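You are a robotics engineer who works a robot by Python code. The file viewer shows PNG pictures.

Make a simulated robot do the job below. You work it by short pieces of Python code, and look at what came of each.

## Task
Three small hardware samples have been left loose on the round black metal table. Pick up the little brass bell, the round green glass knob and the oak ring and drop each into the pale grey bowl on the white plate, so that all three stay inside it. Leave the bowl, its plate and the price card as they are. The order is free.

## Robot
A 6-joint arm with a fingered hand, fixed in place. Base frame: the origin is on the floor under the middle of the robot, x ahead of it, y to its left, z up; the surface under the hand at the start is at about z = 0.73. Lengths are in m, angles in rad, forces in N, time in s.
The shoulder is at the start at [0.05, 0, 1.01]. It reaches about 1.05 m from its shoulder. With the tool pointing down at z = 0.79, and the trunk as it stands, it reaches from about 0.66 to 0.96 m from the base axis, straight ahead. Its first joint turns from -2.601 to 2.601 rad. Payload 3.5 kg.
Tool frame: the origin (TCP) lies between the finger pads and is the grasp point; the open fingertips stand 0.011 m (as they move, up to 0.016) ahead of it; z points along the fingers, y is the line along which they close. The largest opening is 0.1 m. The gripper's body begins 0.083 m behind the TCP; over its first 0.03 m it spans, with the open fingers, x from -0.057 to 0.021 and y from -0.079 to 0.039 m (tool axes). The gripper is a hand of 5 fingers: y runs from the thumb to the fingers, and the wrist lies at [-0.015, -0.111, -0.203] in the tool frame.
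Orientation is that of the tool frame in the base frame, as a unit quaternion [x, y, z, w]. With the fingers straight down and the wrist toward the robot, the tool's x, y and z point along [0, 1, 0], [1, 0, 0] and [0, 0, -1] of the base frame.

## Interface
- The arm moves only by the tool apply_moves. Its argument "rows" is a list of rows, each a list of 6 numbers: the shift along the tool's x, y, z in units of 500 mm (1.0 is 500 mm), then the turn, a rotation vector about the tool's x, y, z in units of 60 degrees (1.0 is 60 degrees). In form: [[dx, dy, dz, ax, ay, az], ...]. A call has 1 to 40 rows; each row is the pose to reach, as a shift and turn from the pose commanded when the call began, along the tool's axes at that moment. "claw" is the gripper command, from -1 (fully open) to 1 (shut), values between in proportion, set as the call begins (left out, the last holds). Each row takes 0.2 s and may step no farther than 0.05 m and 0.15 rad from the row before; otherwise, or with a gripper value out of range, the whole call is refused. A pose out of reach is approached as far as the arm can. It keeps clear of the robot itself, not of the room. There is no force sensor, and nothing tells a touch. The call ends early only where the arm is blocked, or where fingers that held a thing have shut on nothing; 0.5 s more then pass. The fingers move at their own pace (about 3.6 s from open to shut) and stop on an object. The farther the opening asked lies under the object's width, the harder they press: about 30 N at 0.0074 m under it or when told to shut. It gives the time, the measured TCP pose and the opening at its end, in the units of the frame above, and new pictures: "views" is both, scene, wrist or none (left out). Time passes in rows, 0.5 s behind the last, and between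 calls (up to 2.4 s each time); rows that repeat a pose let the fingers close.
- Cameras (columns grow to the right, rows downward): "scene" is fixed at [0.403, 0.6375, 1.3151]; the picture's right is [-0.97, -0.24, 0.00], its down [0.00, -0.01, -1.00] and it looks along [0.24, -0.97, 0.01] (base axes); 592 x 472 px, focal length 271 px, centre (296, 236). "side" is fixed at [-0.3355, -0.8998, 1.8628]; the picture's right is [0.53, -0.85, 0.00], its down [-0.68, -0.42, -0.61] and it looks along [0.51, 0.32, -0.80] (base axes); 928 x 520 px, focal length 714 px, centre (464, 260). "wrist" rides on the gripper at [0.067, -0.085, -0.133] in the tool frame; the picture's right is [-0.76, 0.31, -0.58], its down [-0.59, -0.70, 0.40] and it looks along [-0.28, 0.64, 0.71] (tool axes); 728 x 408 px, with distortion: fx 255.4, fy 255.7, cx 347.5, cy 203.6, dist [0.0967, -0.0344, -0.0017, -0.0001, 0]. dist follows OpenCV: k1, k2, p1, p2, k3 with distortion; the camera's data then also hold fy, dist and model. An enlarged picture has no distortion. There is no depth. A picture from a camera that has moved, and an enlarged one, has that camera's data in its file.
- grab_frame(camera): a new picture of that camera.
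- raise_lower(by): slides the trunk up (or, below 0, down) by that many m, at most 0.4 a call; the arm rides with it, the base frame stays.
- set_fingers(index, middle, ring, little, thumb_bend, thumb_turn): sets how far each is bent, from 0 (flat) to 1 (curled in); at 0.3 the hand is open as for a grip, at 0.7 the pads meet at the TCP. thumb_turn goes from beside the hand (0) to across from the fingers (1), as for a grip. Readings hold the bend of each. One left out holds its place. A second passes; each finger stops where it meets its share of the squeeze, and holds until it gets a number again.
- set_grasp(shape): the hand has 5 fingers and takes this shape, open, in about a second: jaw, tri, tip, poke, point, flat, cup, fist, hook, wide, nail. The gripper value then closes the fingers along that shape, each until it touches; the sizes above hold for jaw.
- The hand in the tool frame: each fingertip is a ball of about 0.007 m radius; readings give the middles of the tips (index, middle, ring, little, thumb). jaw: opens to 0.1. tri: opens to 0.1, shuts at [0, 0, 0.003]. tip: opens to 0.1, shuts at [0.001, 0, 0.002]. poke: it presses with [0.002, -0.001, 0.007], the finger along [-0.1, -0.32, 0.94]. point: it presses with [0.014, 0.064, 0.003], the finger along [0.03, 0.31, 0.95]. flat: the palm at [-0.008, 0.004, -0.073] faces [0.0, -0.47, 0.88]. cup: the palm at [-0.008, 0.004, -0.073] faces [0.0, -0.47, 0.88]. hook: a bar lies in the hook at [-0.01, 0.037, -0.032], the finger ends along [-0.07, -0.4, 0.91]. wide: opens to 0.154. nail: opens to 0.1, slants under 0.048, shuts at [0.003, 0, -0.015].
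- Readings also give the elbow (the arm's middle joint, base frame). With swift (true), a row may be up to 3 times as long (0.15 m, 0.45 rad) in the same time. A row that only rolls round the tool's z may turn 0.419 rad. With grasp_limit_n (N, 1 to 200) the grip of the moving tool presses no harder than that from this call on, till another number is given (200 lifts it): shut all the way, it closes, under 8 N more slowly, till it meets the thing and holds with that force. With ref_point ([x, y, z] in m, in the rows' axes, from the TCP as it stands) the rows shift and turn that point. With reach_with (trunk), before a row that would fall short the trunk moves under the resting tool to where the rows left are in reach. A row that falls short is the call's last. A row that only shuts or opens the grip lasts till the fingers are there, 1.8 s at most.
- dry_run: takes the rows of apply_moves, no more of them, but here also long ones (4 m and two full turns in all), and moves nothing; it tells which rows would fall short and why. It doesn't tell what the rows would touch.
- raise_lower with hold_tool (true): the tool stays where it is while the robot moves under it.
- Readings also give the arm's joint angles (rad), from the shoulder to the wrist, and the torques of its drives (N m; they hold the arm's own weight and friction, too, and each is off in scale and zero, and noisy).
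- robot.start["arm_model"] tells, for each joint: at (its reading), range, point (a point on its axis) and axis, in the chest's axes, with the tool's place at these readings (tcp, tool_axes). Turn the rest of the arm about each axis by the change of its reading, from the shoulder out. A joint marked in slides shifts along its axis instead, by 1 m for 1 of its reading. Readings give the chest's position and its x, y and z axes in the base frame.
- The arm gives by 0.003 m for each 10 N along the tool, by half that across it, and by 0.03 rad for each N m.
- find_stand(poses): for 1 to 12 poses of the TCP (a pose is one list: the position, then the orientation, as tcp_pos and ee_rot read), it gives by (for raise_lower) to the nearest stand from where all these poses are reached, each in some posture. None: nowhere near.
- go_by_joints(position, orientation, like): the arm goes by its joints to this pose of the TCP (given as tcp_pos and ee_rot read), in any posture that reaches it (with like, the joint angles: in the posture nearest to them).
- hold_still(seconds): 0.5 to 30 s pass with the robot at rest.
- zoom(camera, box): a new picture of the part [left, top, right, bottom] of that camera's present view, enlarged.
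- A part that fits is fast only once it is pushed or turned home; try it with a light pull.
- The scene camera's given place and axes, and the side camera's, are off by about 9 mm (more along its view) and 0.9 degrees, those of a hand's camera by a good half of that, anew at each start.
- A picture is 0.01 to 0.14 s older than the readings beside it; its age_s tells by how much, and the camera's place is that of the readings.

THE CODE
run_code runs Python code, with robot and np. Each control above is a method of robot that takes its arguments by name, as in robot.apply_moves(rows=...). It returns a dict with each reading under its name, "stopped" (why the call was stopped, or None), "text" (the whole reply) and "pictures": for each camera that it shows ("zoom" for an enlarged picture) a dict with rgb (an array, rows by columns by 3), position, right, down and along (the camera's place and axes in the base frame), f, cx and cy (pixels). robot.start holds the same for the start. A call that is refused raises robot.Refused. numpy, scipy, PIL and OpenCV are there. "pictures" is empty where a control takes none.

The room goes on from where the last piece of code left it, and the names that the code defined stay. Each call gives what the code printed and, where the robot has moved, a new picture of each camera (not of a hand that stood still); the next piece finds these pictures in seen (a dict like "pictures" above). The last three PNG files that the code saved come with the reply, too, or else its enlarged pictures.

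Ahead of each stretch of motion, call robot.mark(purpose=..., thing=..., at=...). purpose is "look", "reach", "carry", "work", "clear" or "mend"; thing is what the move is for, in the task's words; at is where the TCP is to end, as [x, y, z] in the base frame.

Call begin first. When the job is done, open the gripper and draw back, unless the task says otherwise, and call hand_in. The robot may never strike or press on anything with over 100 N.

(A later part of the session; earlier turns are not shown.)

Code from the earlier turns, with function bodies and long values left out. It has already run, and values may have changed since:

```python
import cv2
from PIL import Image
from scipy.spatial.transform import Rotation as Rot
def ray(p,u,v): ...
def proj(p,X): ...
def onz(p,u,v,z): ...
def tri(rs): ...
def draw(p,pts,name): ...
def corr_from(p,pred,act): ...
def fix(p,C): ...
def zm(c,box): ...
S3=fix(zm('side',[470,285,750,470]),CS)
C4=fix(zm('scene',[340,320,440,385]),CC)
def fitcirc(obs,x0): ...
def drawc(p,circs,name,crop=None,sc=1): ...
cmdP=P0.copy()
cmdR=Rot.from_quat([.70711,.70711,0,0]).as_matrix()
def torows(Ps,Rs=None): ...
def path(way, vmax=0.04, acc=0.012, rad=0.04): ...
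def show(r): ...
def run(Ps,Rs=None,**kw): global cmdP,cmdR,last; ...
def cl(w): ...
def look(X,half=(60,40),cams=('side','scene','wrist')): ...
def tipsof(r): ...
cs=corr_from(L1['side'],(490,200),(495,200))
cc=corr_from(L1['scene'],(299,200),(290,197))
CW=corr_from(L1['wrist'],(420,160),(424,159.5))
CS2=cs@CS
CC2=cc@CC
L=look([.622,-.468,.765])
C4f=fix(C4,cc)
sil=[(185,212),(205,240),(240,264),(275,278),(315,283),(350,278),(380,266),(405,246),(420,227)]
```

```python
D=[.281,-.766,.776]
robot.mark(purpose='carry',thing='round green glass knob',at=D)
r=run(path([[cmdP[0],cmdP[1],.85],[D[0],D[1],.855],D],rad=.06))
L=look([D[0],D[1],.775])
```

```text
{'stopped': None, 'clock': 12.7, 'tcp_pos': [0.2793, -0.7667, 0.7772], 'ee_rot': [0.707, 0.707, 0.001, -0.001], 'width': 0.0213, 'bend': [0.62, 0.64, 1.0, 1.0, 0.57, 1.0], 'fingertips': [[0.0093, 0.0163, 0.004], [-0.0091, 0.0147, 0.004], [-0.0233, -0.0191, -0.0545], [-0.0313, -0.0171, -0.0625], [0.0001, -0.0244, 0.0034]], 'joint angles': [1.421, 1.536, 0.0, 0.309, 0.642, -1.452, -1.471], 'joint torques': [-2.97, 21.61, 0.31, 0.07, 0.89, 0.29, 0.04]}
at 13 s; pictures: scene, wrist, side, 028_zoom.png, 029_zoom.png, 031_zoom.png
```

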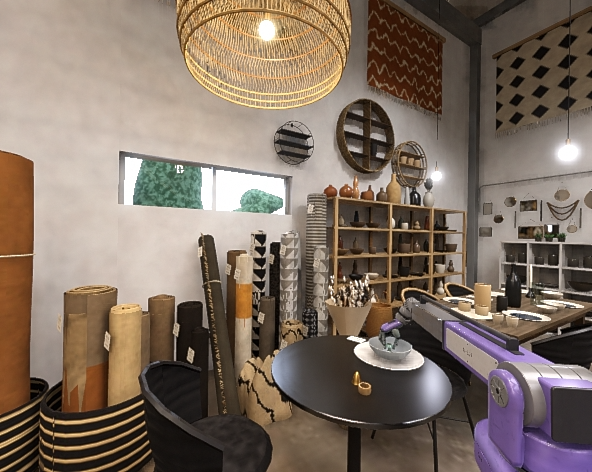

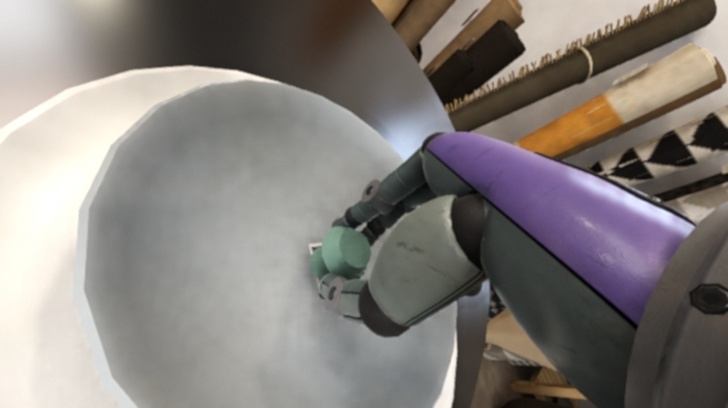

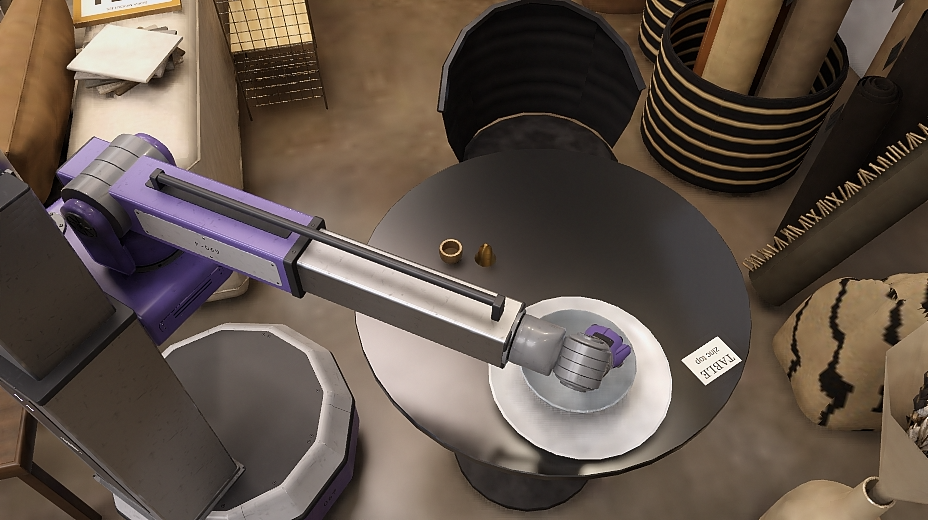

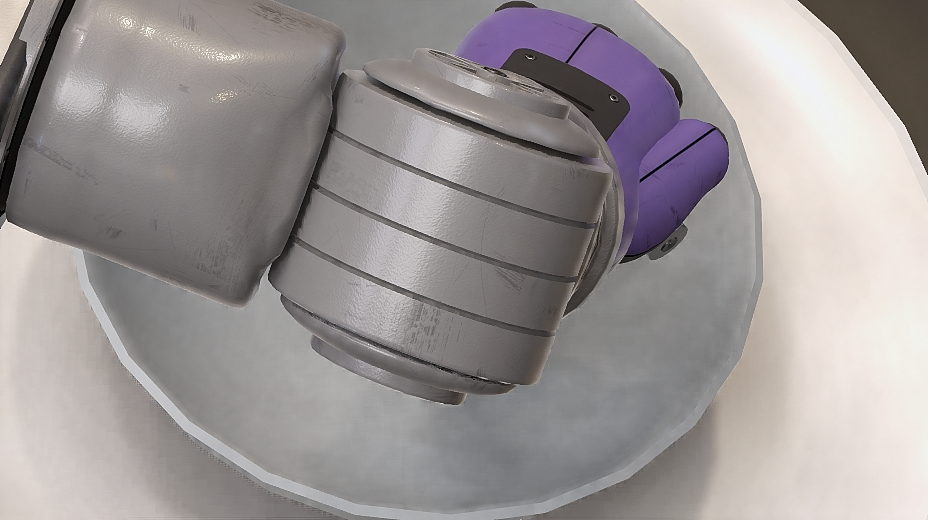

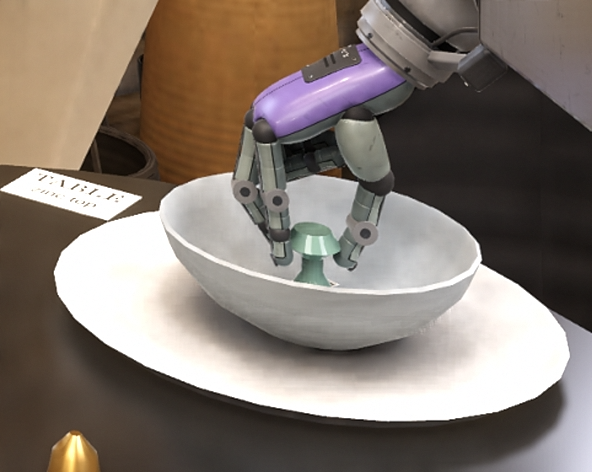

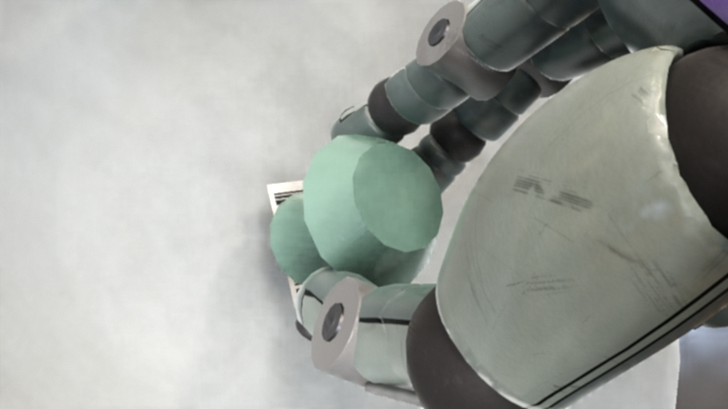

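```python
robot.mark(purpose='clear',thing='round green glass knob',at=list(map(float,cmdP)))
r=run([cmdP.copy()],claw=cl(.058),views='wrist')
Image.fromarray(r['pictures']['wrist']['rgb']).save('rel.png')
robot.mark(purpose='reach',thing='little brass bell',at=[.4235,-.4785,.752])
r=run(path([[cmdP[0],cmdP[1],.845],[.4235,-.4785,.845],[.4235,-.4785,.80]],rad=.05))
L2=look([.4235,-.4785,.775]);T2=tipsof(r)
for c,n in zip(L2,'abc'):
    if c=='wrist':L2[c]=fix(L2[c],CW)
    draw(L2[c],T2+[[.4234,-.4782,.7693],[.3942,-.4159,.7506]],n+'.png');print(c,[proj(L2[c],t).round() for t in T2])
```

```text
{'stopped': None, 'clock': 14.6, 'tcp_pos': [0.2795, -0.7669, 0.7773], 'ee_rot': [0.707, 0.707, 0.001, -0.001], 'width': 0.0581, 'bend': [0.47, 0.47, 0.94, 0.97, 0.47, 1.0], 'fingertips': [[0.0094, 0.0357, 0.0046], [-0.0088, 0.0354, 0.0042], [-0.0222, -0.0161, -0.0422], [-0.0329, -0.0162, -0.0504], [0.0004, -0.0381, 0.0022]], 'joint angles': [1.419, 1.536, 0.0, 0.311, 0.642, -1.452, -1.471], 'joint torques': [-3.53, 21.56, -0.14, -0.6, 0.96, 0.1, -0.01]}
{'stopped': None, 'clock': 18.0, 'tcp_pos': [0.4229, -0.4776, 0.8004], 'ee_rot': [0.707, 0.707, 0.0, 0.0], 'width': 0.0576, 'bend': [0.47, 0.47, 0.94, 0.96, 0.47, 1.0], 'fingertips': [[0.0094, 0.0357, 0.0046], [-0.0088, 0.0354, 0.0042], [-0.0232, -0.0164, -0.0414], [-0.0328, -0.0153, -0.0489], [0.0004, -0.0381, 0.0022]], 'joint angles': [1.082, 1.56, 0.0, 0.077, 0.588, -1.276, -1.175], 'joint torques': [-3.2, 15.77, 0.67, -0.09, 0.77, 0.35, 0.09]}
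side [array([497., 141.]), array([544., 163.]), array([506., 196.]), array([535., 191.]), array([404., 297.])]
scene [array([235., 200.]), array([238., 184.]), array([334., 100.]), array([332.,  80.]), array([375., 203.])]
wrist [array([425.,  57.]), array([476.,  96.]), array([614., 263.]), array([681., 276.]), array([354., 339.])]
at 18 s; pictures: scene, wrist, side, a.png, b.png, c.png
```

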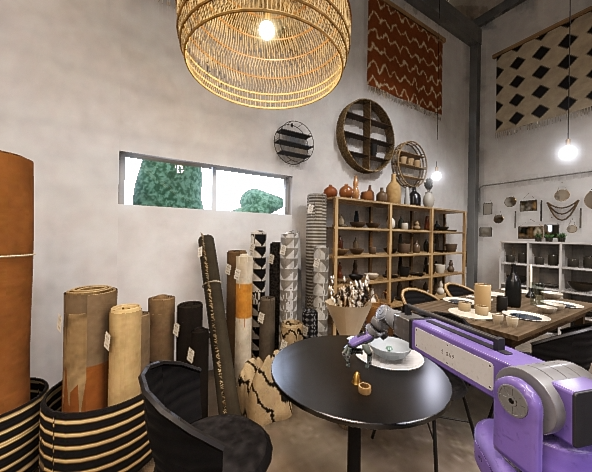

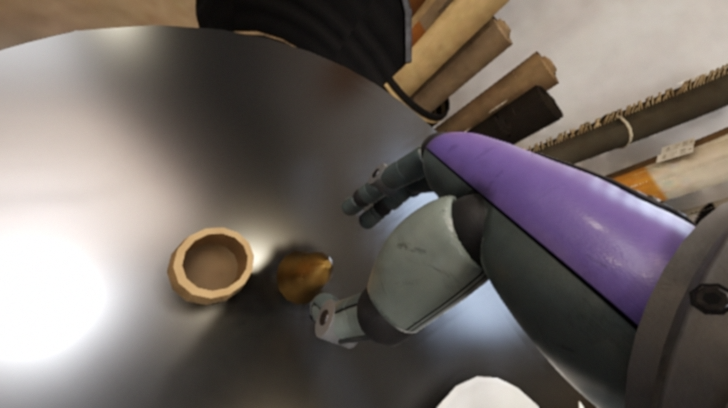

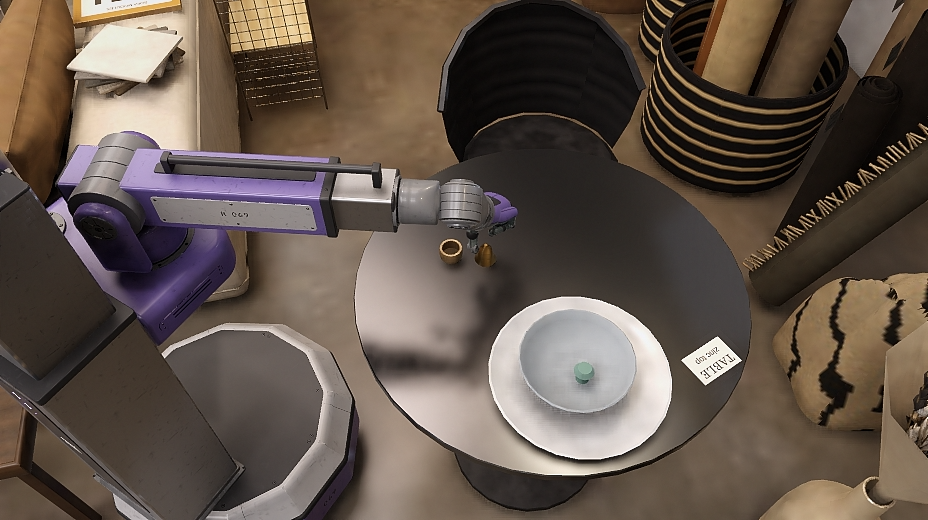

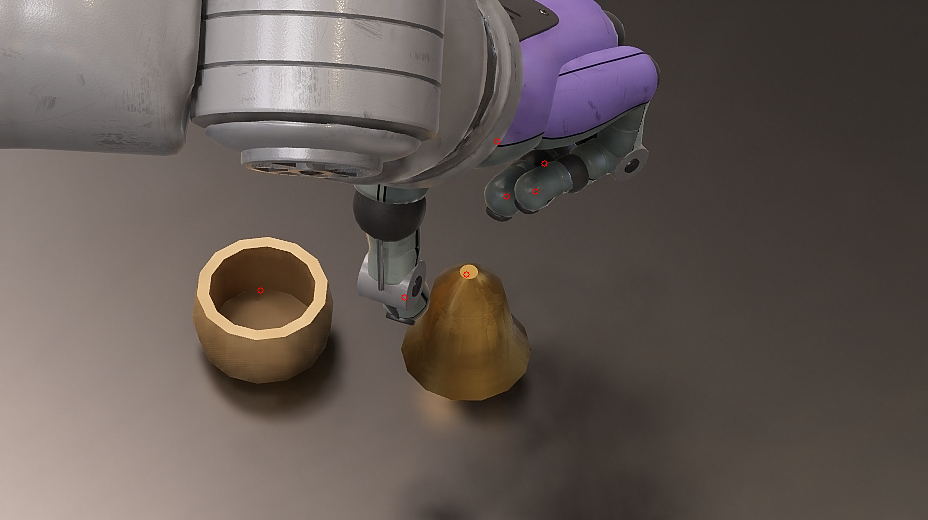

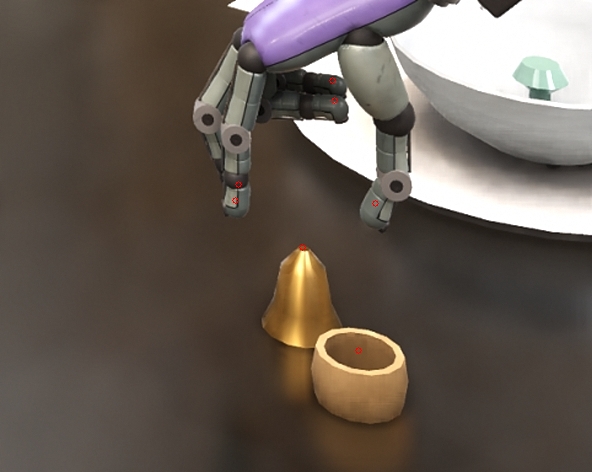

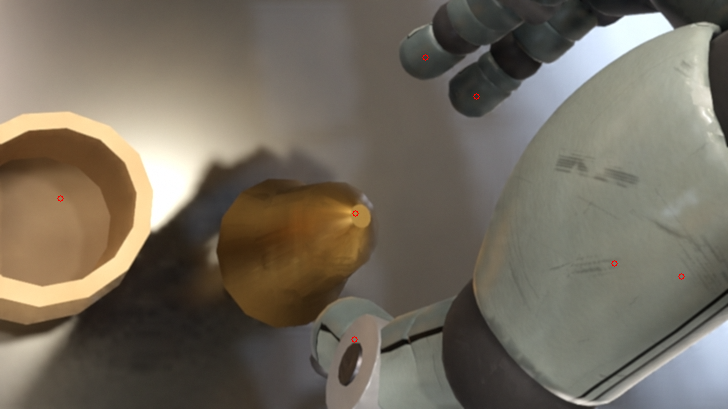

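```python
print(tri([ray(L2['side'],469,270),ray(L2['scene'],303,244),ray(L2['wrist'],361,216)]))
Wf=fix(seen['wrist'],CW)
print(fitcirc([(L2['wrist'],[(65,112),(110,127),(140,153),(152,192),(150,232),(128,266),(95,294),(50,307),(5,302),(22,113)]),(Wf,[(174,270),(177,252),(178,283)]),(L2['side'],[(266,236),(197,289),(327,288),(259,338),(214,253),(311,321),(314,256),(208,315)])],[.394,-.416,.75,.02]))
print(fitcirc([(L2['wrist'],[(218,255),(222,218),(241,191),(268,179),(226,290),(249,316),(280,327)]),(L2['side'],[(402,348),(407,372),(425,391),(452,399),(483,399),(509,387),(526,367),(531,343)])],[.423,-.479,.728,.02]))
```

```text
(array([ 0.4231, -0.4791,  0.7712]), [np.float64(0.000991100242938041), np.float64(0.0006446234712853033), np.float64(0.000580544739262472)])
(array([ 0.3921, -0.4163,  0.7546,  0.022 ]), np.float64(0.001987871187895139))
(array([ 0.422 , -0.4791,  0.7313,  0.0224]), np.float64(0.0016929121041124526))
at 18 s; pictures: none, as the robot has not moved
```

```python
robot.mark(purpose='reach',thing='little brass bell',at=[.4235,-.4795,.7525])
r=run(path([[.4235,-.4795,.7525]],acc=.008))
r=run([cmdP.copy()],claw=1,grasp_limit_n=10)
L=look([.4235,-.4795,.765])
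```

```text
{'stopped': None, 'clock': 19.3, 'tcp_pos': [0.4231, -0.4789, 0.7533], 'ee_rot': [0.707, 0.707, 0.001, -0.001], 'width': 0.0576, 'bend': [0.47, 0.47, 0.94, 0.96, 0.47, 1.0], 'fingertips': [[0.0094, 0.0357, 0.0046], [-0.0088, 0.0354, 0.0042], [-0.0232, -0.0164, -0.0414], [-0.0328, -0.0153, -0.0489], [0.0004, -0.0381, 0.0022]], 'joint angles': [1.082, 1.477, 0.0, 0.082, 0.606, -1.208, -1.225], 'joint torques': [-3.34, 15.91, -0.11, -1.68, 0.76, 0.34, 0.1]}
{'stopped': None, 'clock': 21.5, 'tcp_pos': [0.4231, -0.4789, 0.7534], 'ee_rot': [0.707, 0.707, 0.0, 0.0], 'width': 0.0321, 'bend': [0.6, 0.6, 0.98, 1.0, 0.55, 1.0], 'fingertips': [[0.0091, 0.0202, 0.0041], [-0.0082, 0.02, 0.0035], [-0.0237, -0.018, -0.047], [-0.031, -0.018, -0.057], [-0.0002, -0.028, 0.003]], 'joint angles': [1.082, 1.477, 0.0, 0.082, 0.604, -1.208, -1.225], 'joint torques': [-3.3, 15.78, 0.26, -2.03, 0.83, 0.33, 0.04]}
at 21 s; pictures: scene, wrist, side, 042_zoom.png, 043_zoom.png, 045_zoom.png
```

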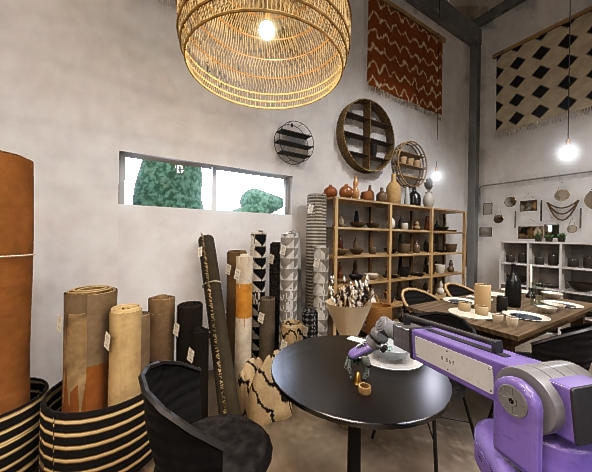

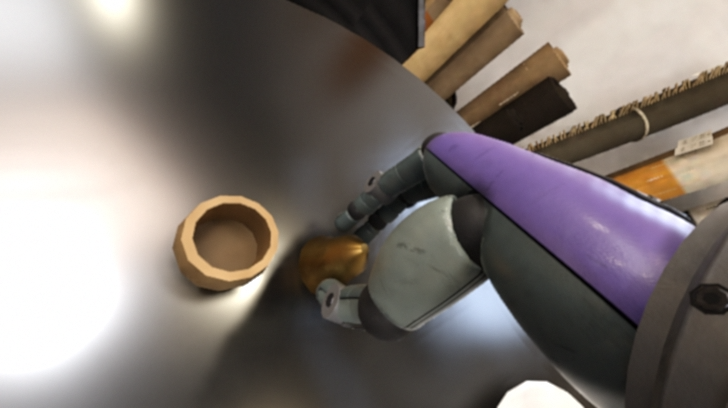

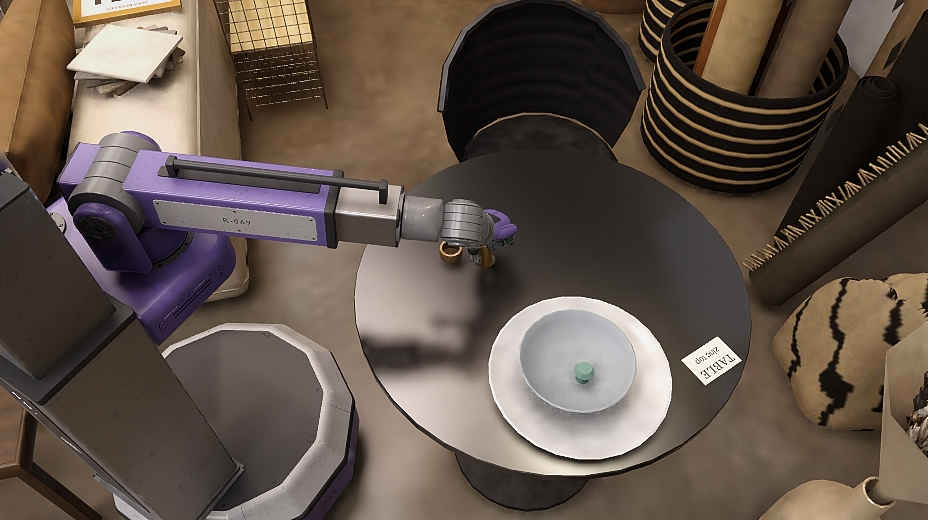

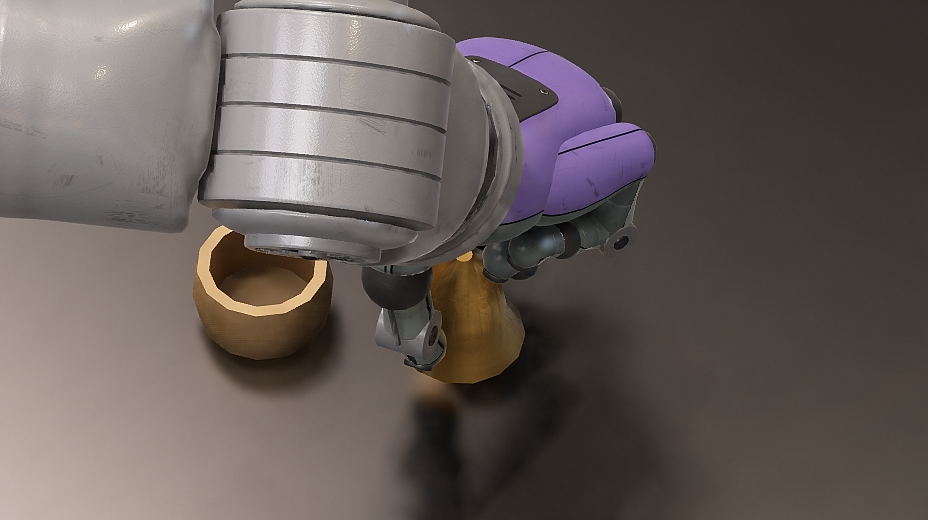

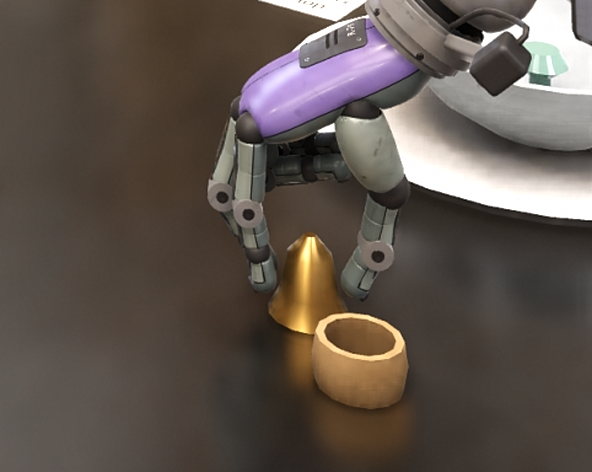

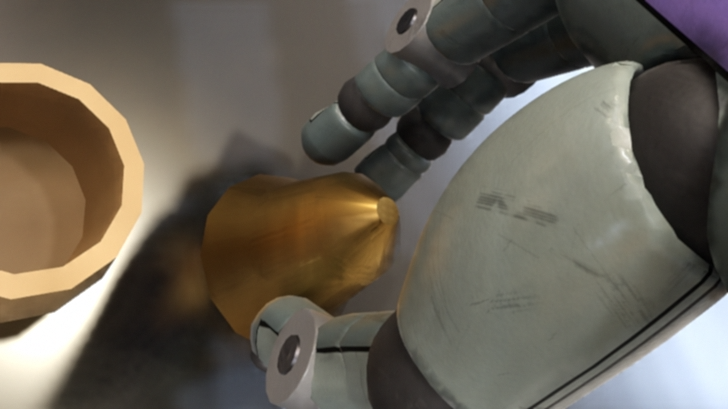

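```python
Wr=fix(seen['wrist'],CW)
robot.mark(purpose='carry',thing='little brass bell',at=[.30,-.725,.778])
r=run(path([[cmdP[0],cmdP[1],.78]],acc=.005))
L=look([.4235,-.4795,.765],cams=('scene','wrist'))
B=look([.277,-.745,.77],cams=('side',))['side']
```

```text
{'stopped': None, 'clock': 22.9, 'tcp_pos': [0.4226, -0.4807, 0.7809], 'ee_rot': [0.707, 0.707, 0.0, 0.0], 'width': 0.0318, 'bend': [0.6, 0.6, 1.0, 1.0, 0.55, 1.0], 'fingertips': [[0.0091, 0.0202, 0.0041], [-0.0082, 0.02, 0.0035], [-0.0228, -0.02, -0.0549], [-0.0324, -0.017, -0.0632], [-0.0002, -0.028, 0.003]], 'joint angles': [1.086, 1.527, 0.0, 0.08, 0.595, -1.25, -1.197], 'joint torques': [-3.18, 15.95, 0.06, -0.65, 0.95, 0.28, 0.0]}
at 23 s; pictures: scene, wrist, side, 048_zoom.png, 050_zoom.png, 051_zoom.png
```

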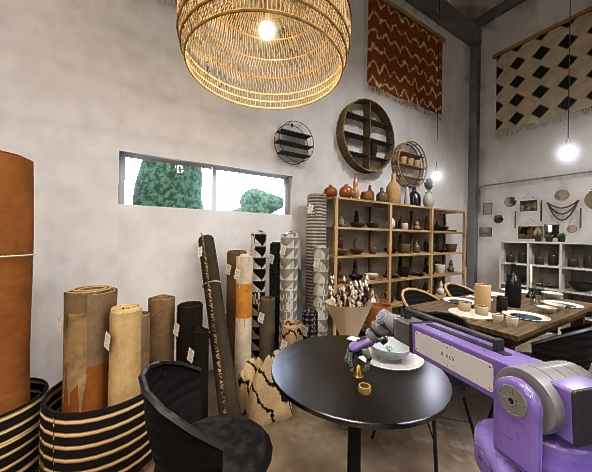

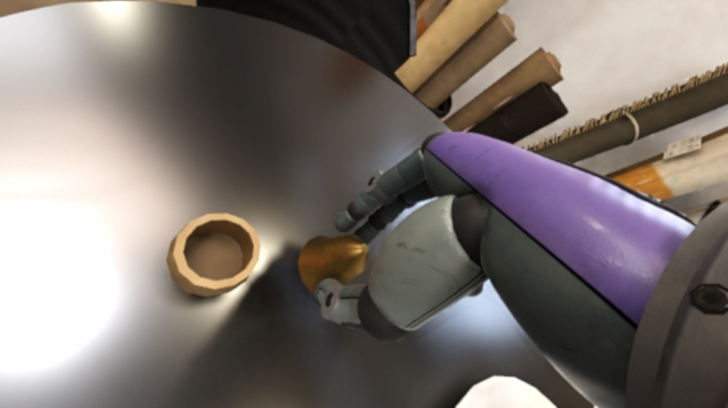

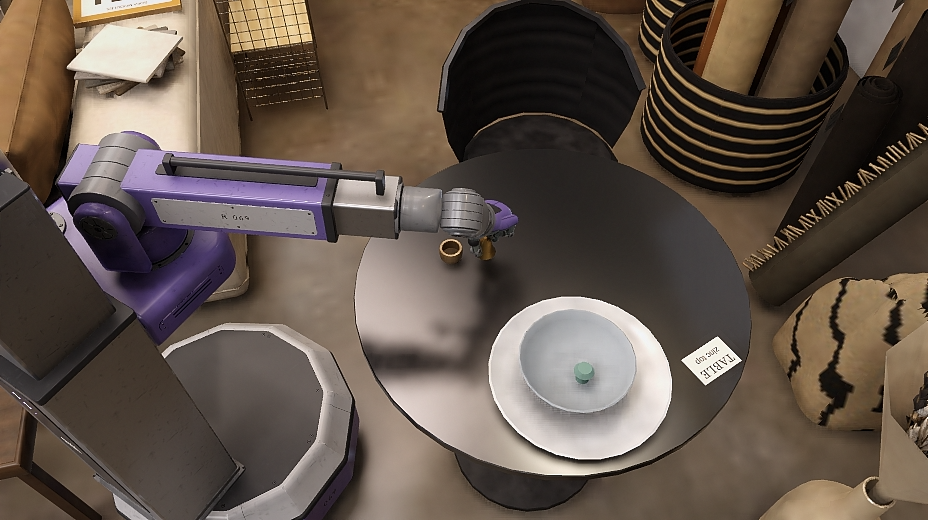

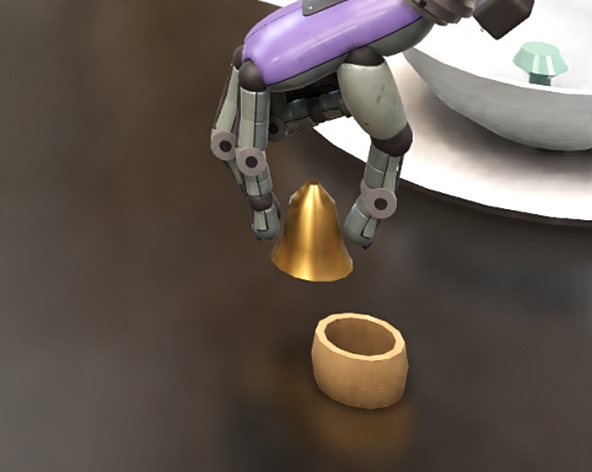

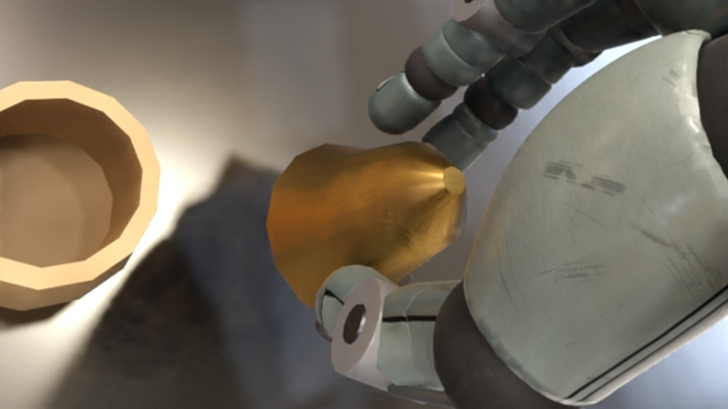

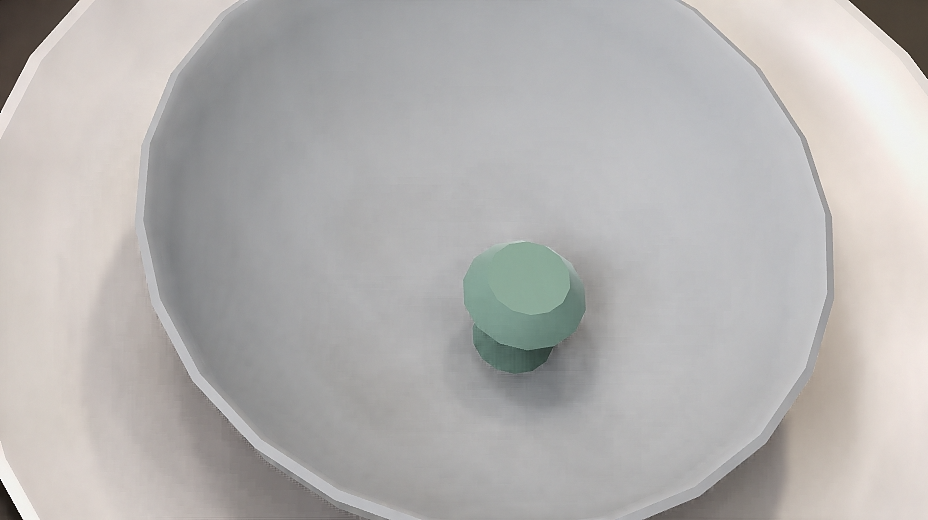

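```python
print(tri([ray(B,529,277),ray(L['scene'],540,49)]))
print(fitcirc([(B,[(136,220),(141,145),(172,73),(215,15),(762,66),(806,135),(831,215),(833,297),(811,376),(766,444),(699,496),(330,501),(253,448),(193,381),(152,302)]),(C4f,[(168,170),(200,145),(255,139),(330,148),(395,173),(427,208),(405,229),(340,239),(260,230),(195,203)])],[.28,-.74,.79,.1]))
print(fitcirc([(L2['wrist'],[(65,112),(110,127),(140,153),(152,192),(150,232),(128,266),(95,294),(50,307),(5,302),(22,113)]),(L['wrist'],[(22,81),(70,81),(113,97),(145,128),(160,170),(156,213),(133,253),(95,280),(47,289)]),(Wf,[(174,270),(177,252),(178,283)]),(L2['side'],[(266,236),(197,289),(327,288),(259,338),(214,253),(311,321),(314,256),(208,315)])],[.394,-.416,.75,.02]))
```

```text
(array([ 0.2768, -0.762 ,  0.7729]), [np.float64(0.0035302147070128244), np.float64(0.0035302147070127017)])
(array([ 0.2768, -0.7462,  0.7909,  0.1005]), np.float64(0.005562535242822686))
(array([ 0.3929, -0.4163,  0.7544,  0.0224]), np.float64(0.0018825254565651532))
at 23 s; pictures: none, as the robot has not moved
```

```python
D=[.256,-.722,.777]
robot.mark(purpose='carry',thing='little brass bell',at=D)
r=run(path([[cmdP[0],cmdP[1],.85],[D[0],D[1],.855],D],rad=.05,vmax=.036,acc=.01))
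L=look([D[0],D[1],.775],cams=('scene','wrist'))
```

```text
{'stopped': None, 'clock': 27.1, 'tcp_pos': [0.2562, -0.7207, 0.7761], 'ee_rot': [0.707, 0.707, 0.001, -0.001], 'width': 0.0317, 'bend': [0.6, 0.6, 1.0, 1.0, 0.55, 1.0], 'fingertips': [[0.0091, 0.0202, 0.0041], [-0.0082, 0.02, 0.0035], [-0.0228, -0.02, -0.0549], [-0.0324, -0.017, -0.0632], [-0.0002, -0.028, 0.003]], 'joint angles': [1.442, 1.532, 0.0, 0.262, 0.644, -1.463, -1.491], 'joint torques': [-3.36, 20.07, 0.13, -0.72, 0.89, 0.11, 0.02]}
at 27 s; pictures: scene, wrist, side, 054_zoom.png, 056_zoom.png
```

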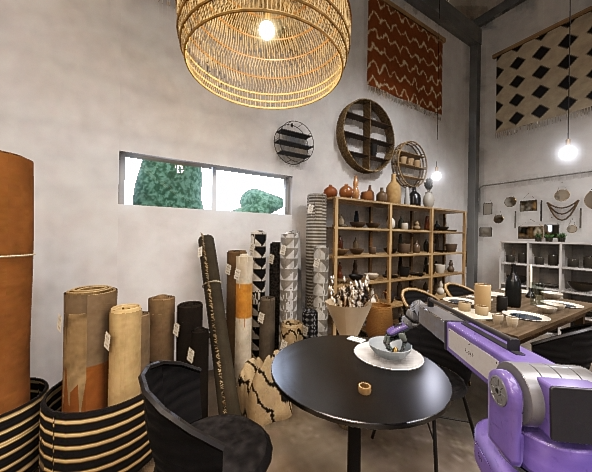

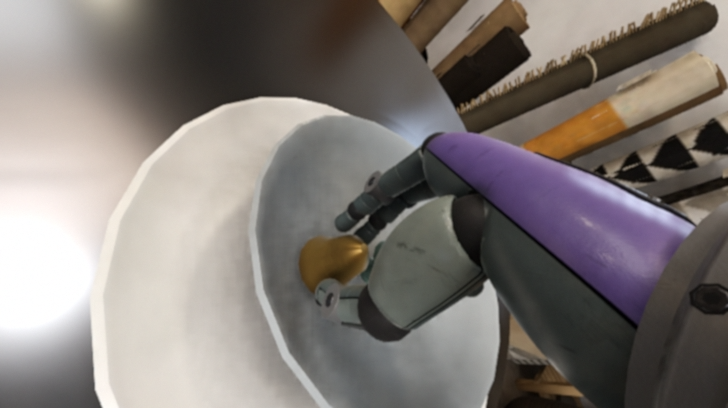

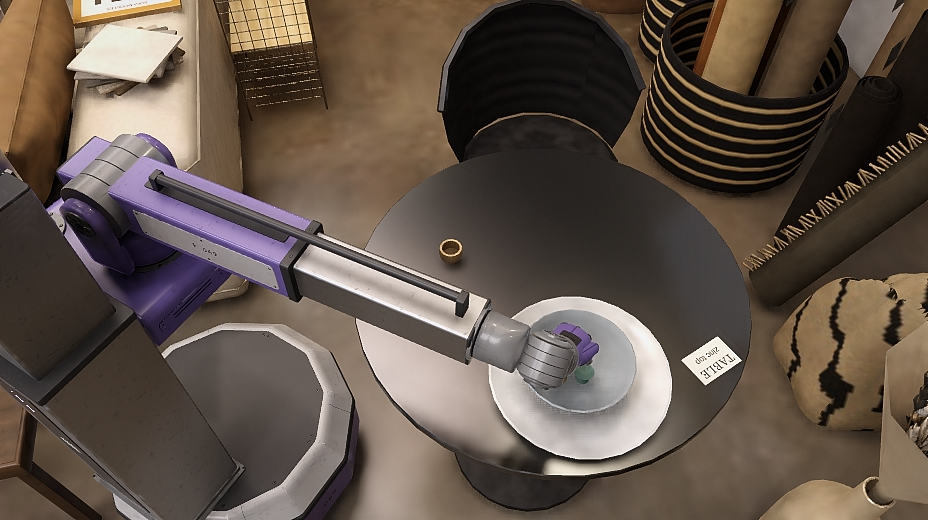

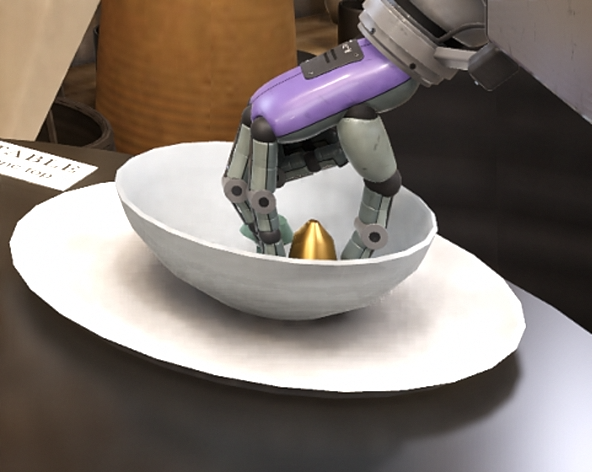

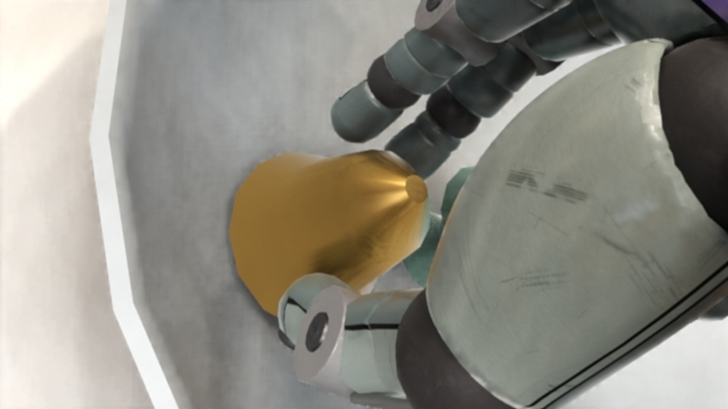

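```python
robot.mark(purpose='clear',thing='little brass bell',at=list(map(float,cmdP)))
r=run([cmdP.copy()],claw=cl(.047))
G=[.3945,-.4165,.746]
robot.mark(purpose='reach',thing='oak ring',at=G)
r=run(path([[cmdP[0],cmdP[1],.845],[G[0],G[1],.835],G],rad=.045,acc=.01),claw=cl(.068))
L=look([G[0],G[1],.76],cams=('scene','wrist'))
B=look([.277,-.745,.77],cams=('side',))['side']
```

```text
{'stopped': None, 'clock': 28.6, 'tcp_pos': [0.2562, -0.7208, 0.7762], 'ee_rot': [0.707, 0.707, 0.001, -0.001], 'width': 0.0471, 'bend': [0.52, 0.51, 0.94, 0.97, 0.51, 1.0], 'fingertips': [[0.0088, 0.0299, 0.0044], [-0.009, 0.0301, 0.0044], [-0.0224, -0.0169, -0.0419], [-0.033, -0.0156, -0.0505], [-0.0007, -0.0315, 0.003]], 'joint angles': [1.442, 1.532, 0.0, 0.262, 0.644, -1.463, -1.491], 'joint torques': [-3.27, 20.39, 0.06, -0.33, 0.95, 0.09, 0.02]}
{'stopped': None, 'clock': 33.0, 'tcp_pos': [0.3947, -0.4165, 0.7467], 'ee_rot': [0.707, 0.707, 0.0, 0.0], 'width': 0.0684, 'bend': [0.42, 0.43, 0.93, 0.96, 0.44, 0.99], 'fingertips': [[0.0088, 0.0406, 0.0037], [-0.0081, 0.0417, 0.0043], [-0.0229, -0.0161, -0.0411], [-0.0325, -0.0158, -0.0488], [0.0004, -0.0429, 0.003]], 'joint angles': [1.075, 1.45, 0.0, 0.014, 0.609, -1.182, -1.236], 'joint torques': [-2.79, 13.63, -0.1, -2.41, 0.86, 0.3, 0.06]}
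at 33 s; pictures: scene, wrist, side, 060_zoom.png, 062_zoom.png, 063_zoom.png
```

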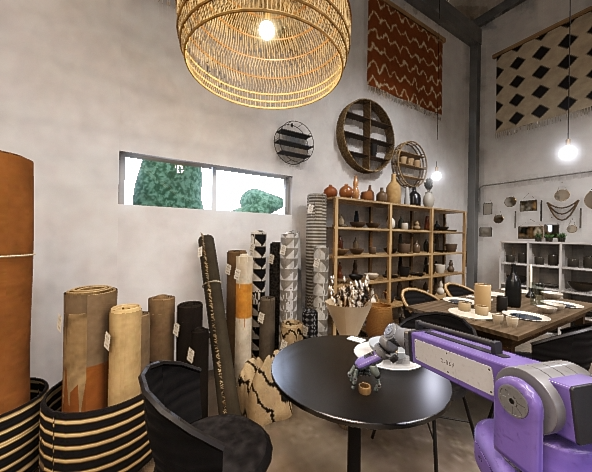

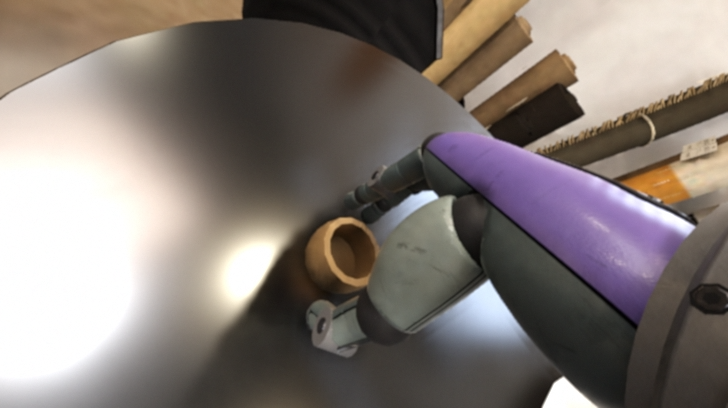

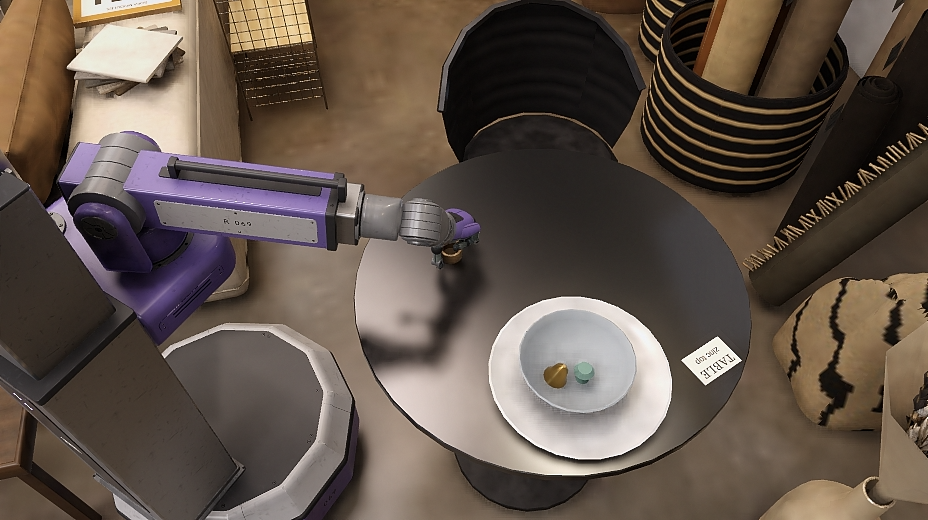

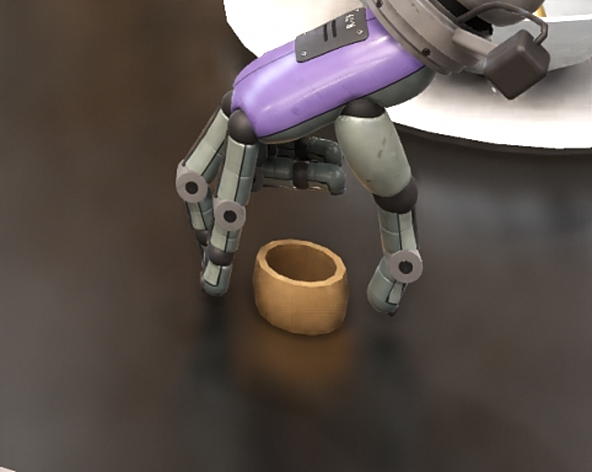

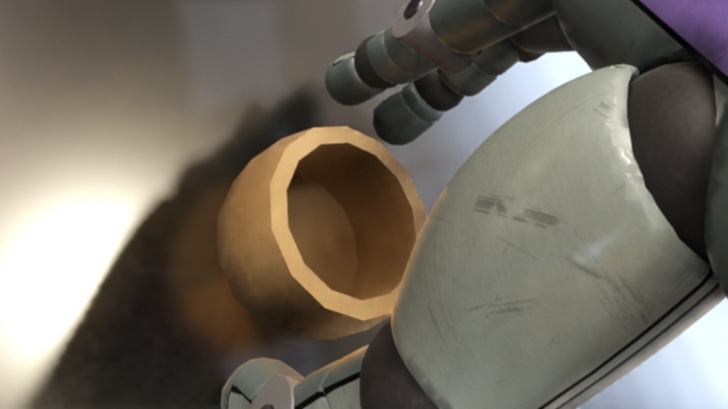

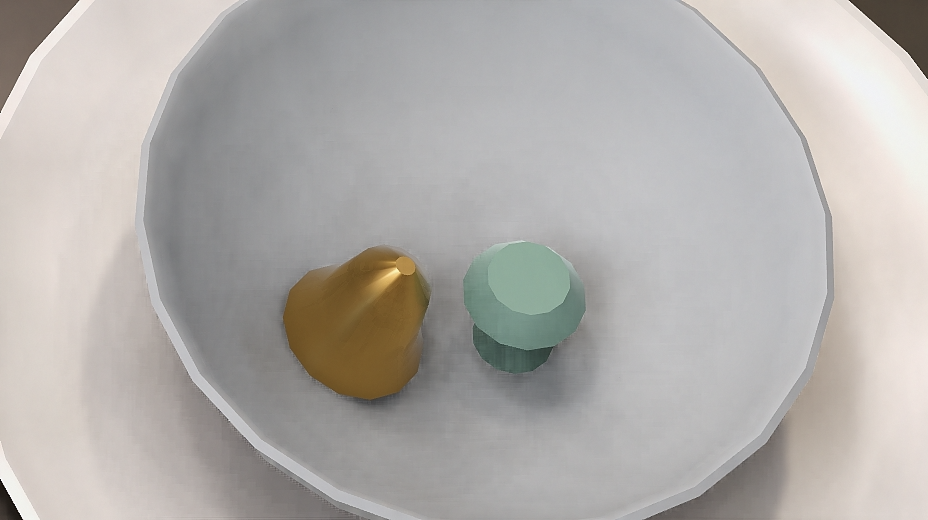

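```python
r=run([cmdP.copy()],claw=1,grasp_limit_n=10)
L=look([G[0],G[1],.76],cams=('scene','wrist'))
D=[.307,-.724,.772]
Ps=path([[cmdP[0],cmdP[1],.845],[D[0],D[1],.85],D],rad=.055,vmax=.036,acc=.01)
tot=np.linalg.norm(np.array(D[:2])-cmdP[:2])
Rs=[Rot.from_euler('z',-np.radians(50)*np.linalg.norm(p[:2]-cmdP[:2])/tot).as_matrix()@cmdR for p in Ps]
print(len(Ps),robot.dry_run(rows=torows(Ps,Rs))['text'])
```

```text
{'stopped': None, 'clock': 35.5, 'tcp_pos': [0.3946, -0.4164, 0.7466], 'ee_rot': [0.707, 0.707, 0.0, 0.0], 'width': 0.0352, 'bend': [0.6, 0.58, 0.97, 1.0, 0.55, 1.0], 'fingertips': [[0.0092, 0.02, 0.0044], [-0.0083, 0.0222, 0.0029], [-0.0233, -0.0175, -0.0463], [-0.031, -0.0176, -0.0559], [-0.0005, -0.0313, 0.0032]], 'joint angles': [1.075, 1.45, 0.0, 0.014, 0.609, -1.182, -1.236], 'joint torques': [-3.38, 13.53, 0.19, -2.72, 0.75, 0.28, -0.02]}
17 every row is in reach
fingertips at the last pose, as now bent (base frame): [[0.326, -0.733, 0.769], [0.314, -0.746, 0.77], [0.277, -0.725, 0.82], [0.271, -0.73, 0.829], [0.286, -0.7, 0.77]]
at 36 s; pictures: scene, wrist, side, 066_zoom.png, 068_zoom.png
```

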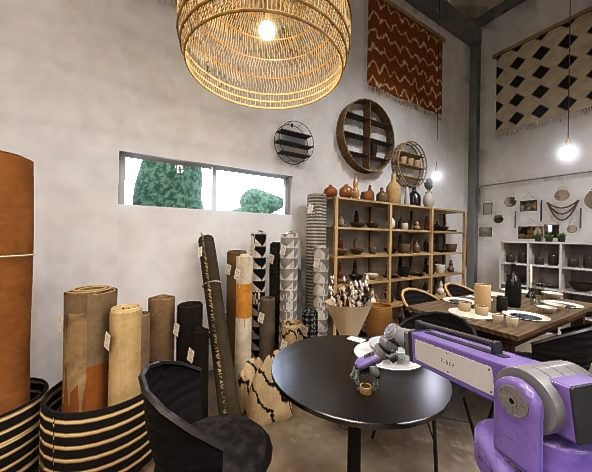

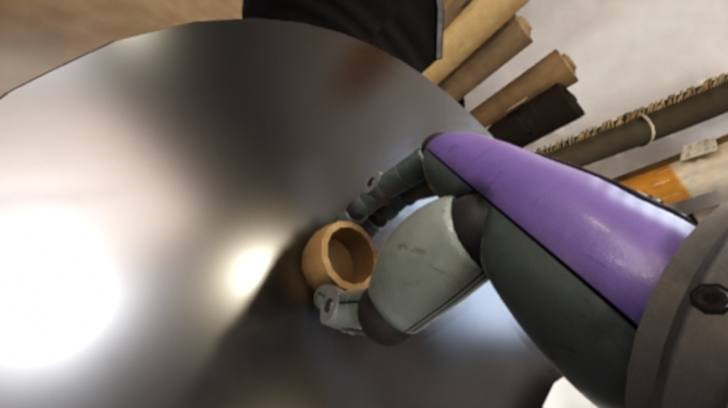

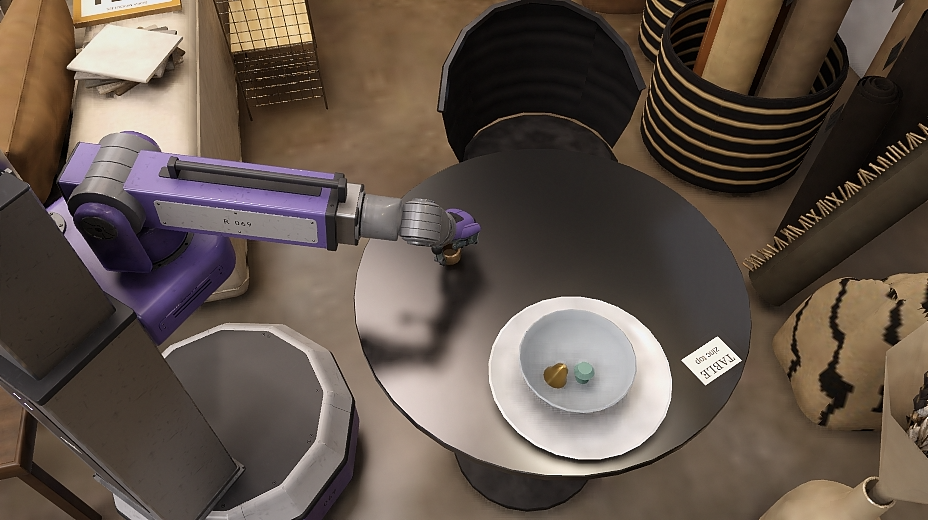

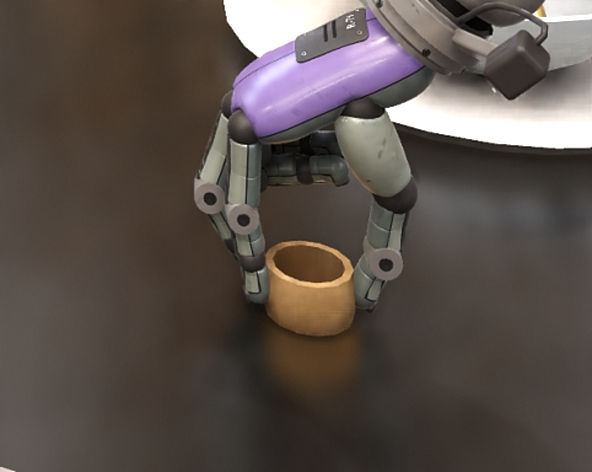

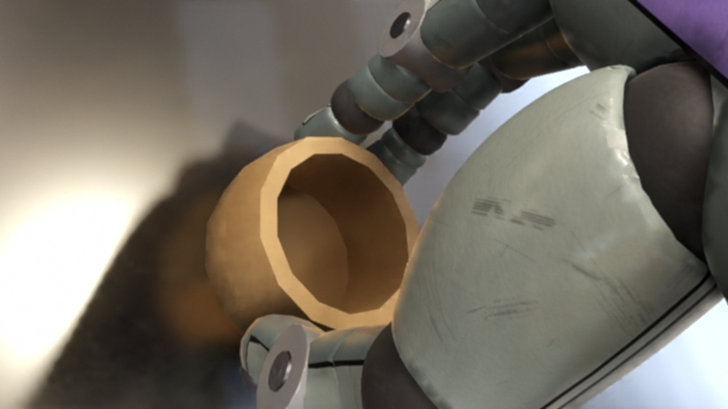

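```python
robot.mark(purpose='carry',thing='oak ring',at=D)
r=run(Ps,Rs)
L=look([D[0],D[1],.775],cams=('scene','wrist'))
```

```text
{'stopped': None, 'clock': 39.7, 'tcp_pos': [0.3044, -0.7228, 0.7729], 'ee_rot': [0.939, 0.344, -0.001, -0.001], 'width': 0.0348, 'bend': [0.6, 0.59, 1.0, 1.0, 0.55, 1.0], 'fingertips': [[0.0085, 0.0193, 0.0042], [-0.0083, 0.0222, 0.0029], [-0.0228, -0.02, -0.0551], [-0.0325, -0.0173, -0.064], [0.0006, -0.0302, 0.0028]], 'joint angles': [1.309, 1.524, 0.0, 0.19, 0.316, -0.949, -0.552], 'joint torques': [-3.24, 19.57, -0.19, -0.51, 0.51, 0.77, 0.0]}
at 40 s; pictures: scene, wrist, side, 072_zoom.png, 074_zoom.png
```

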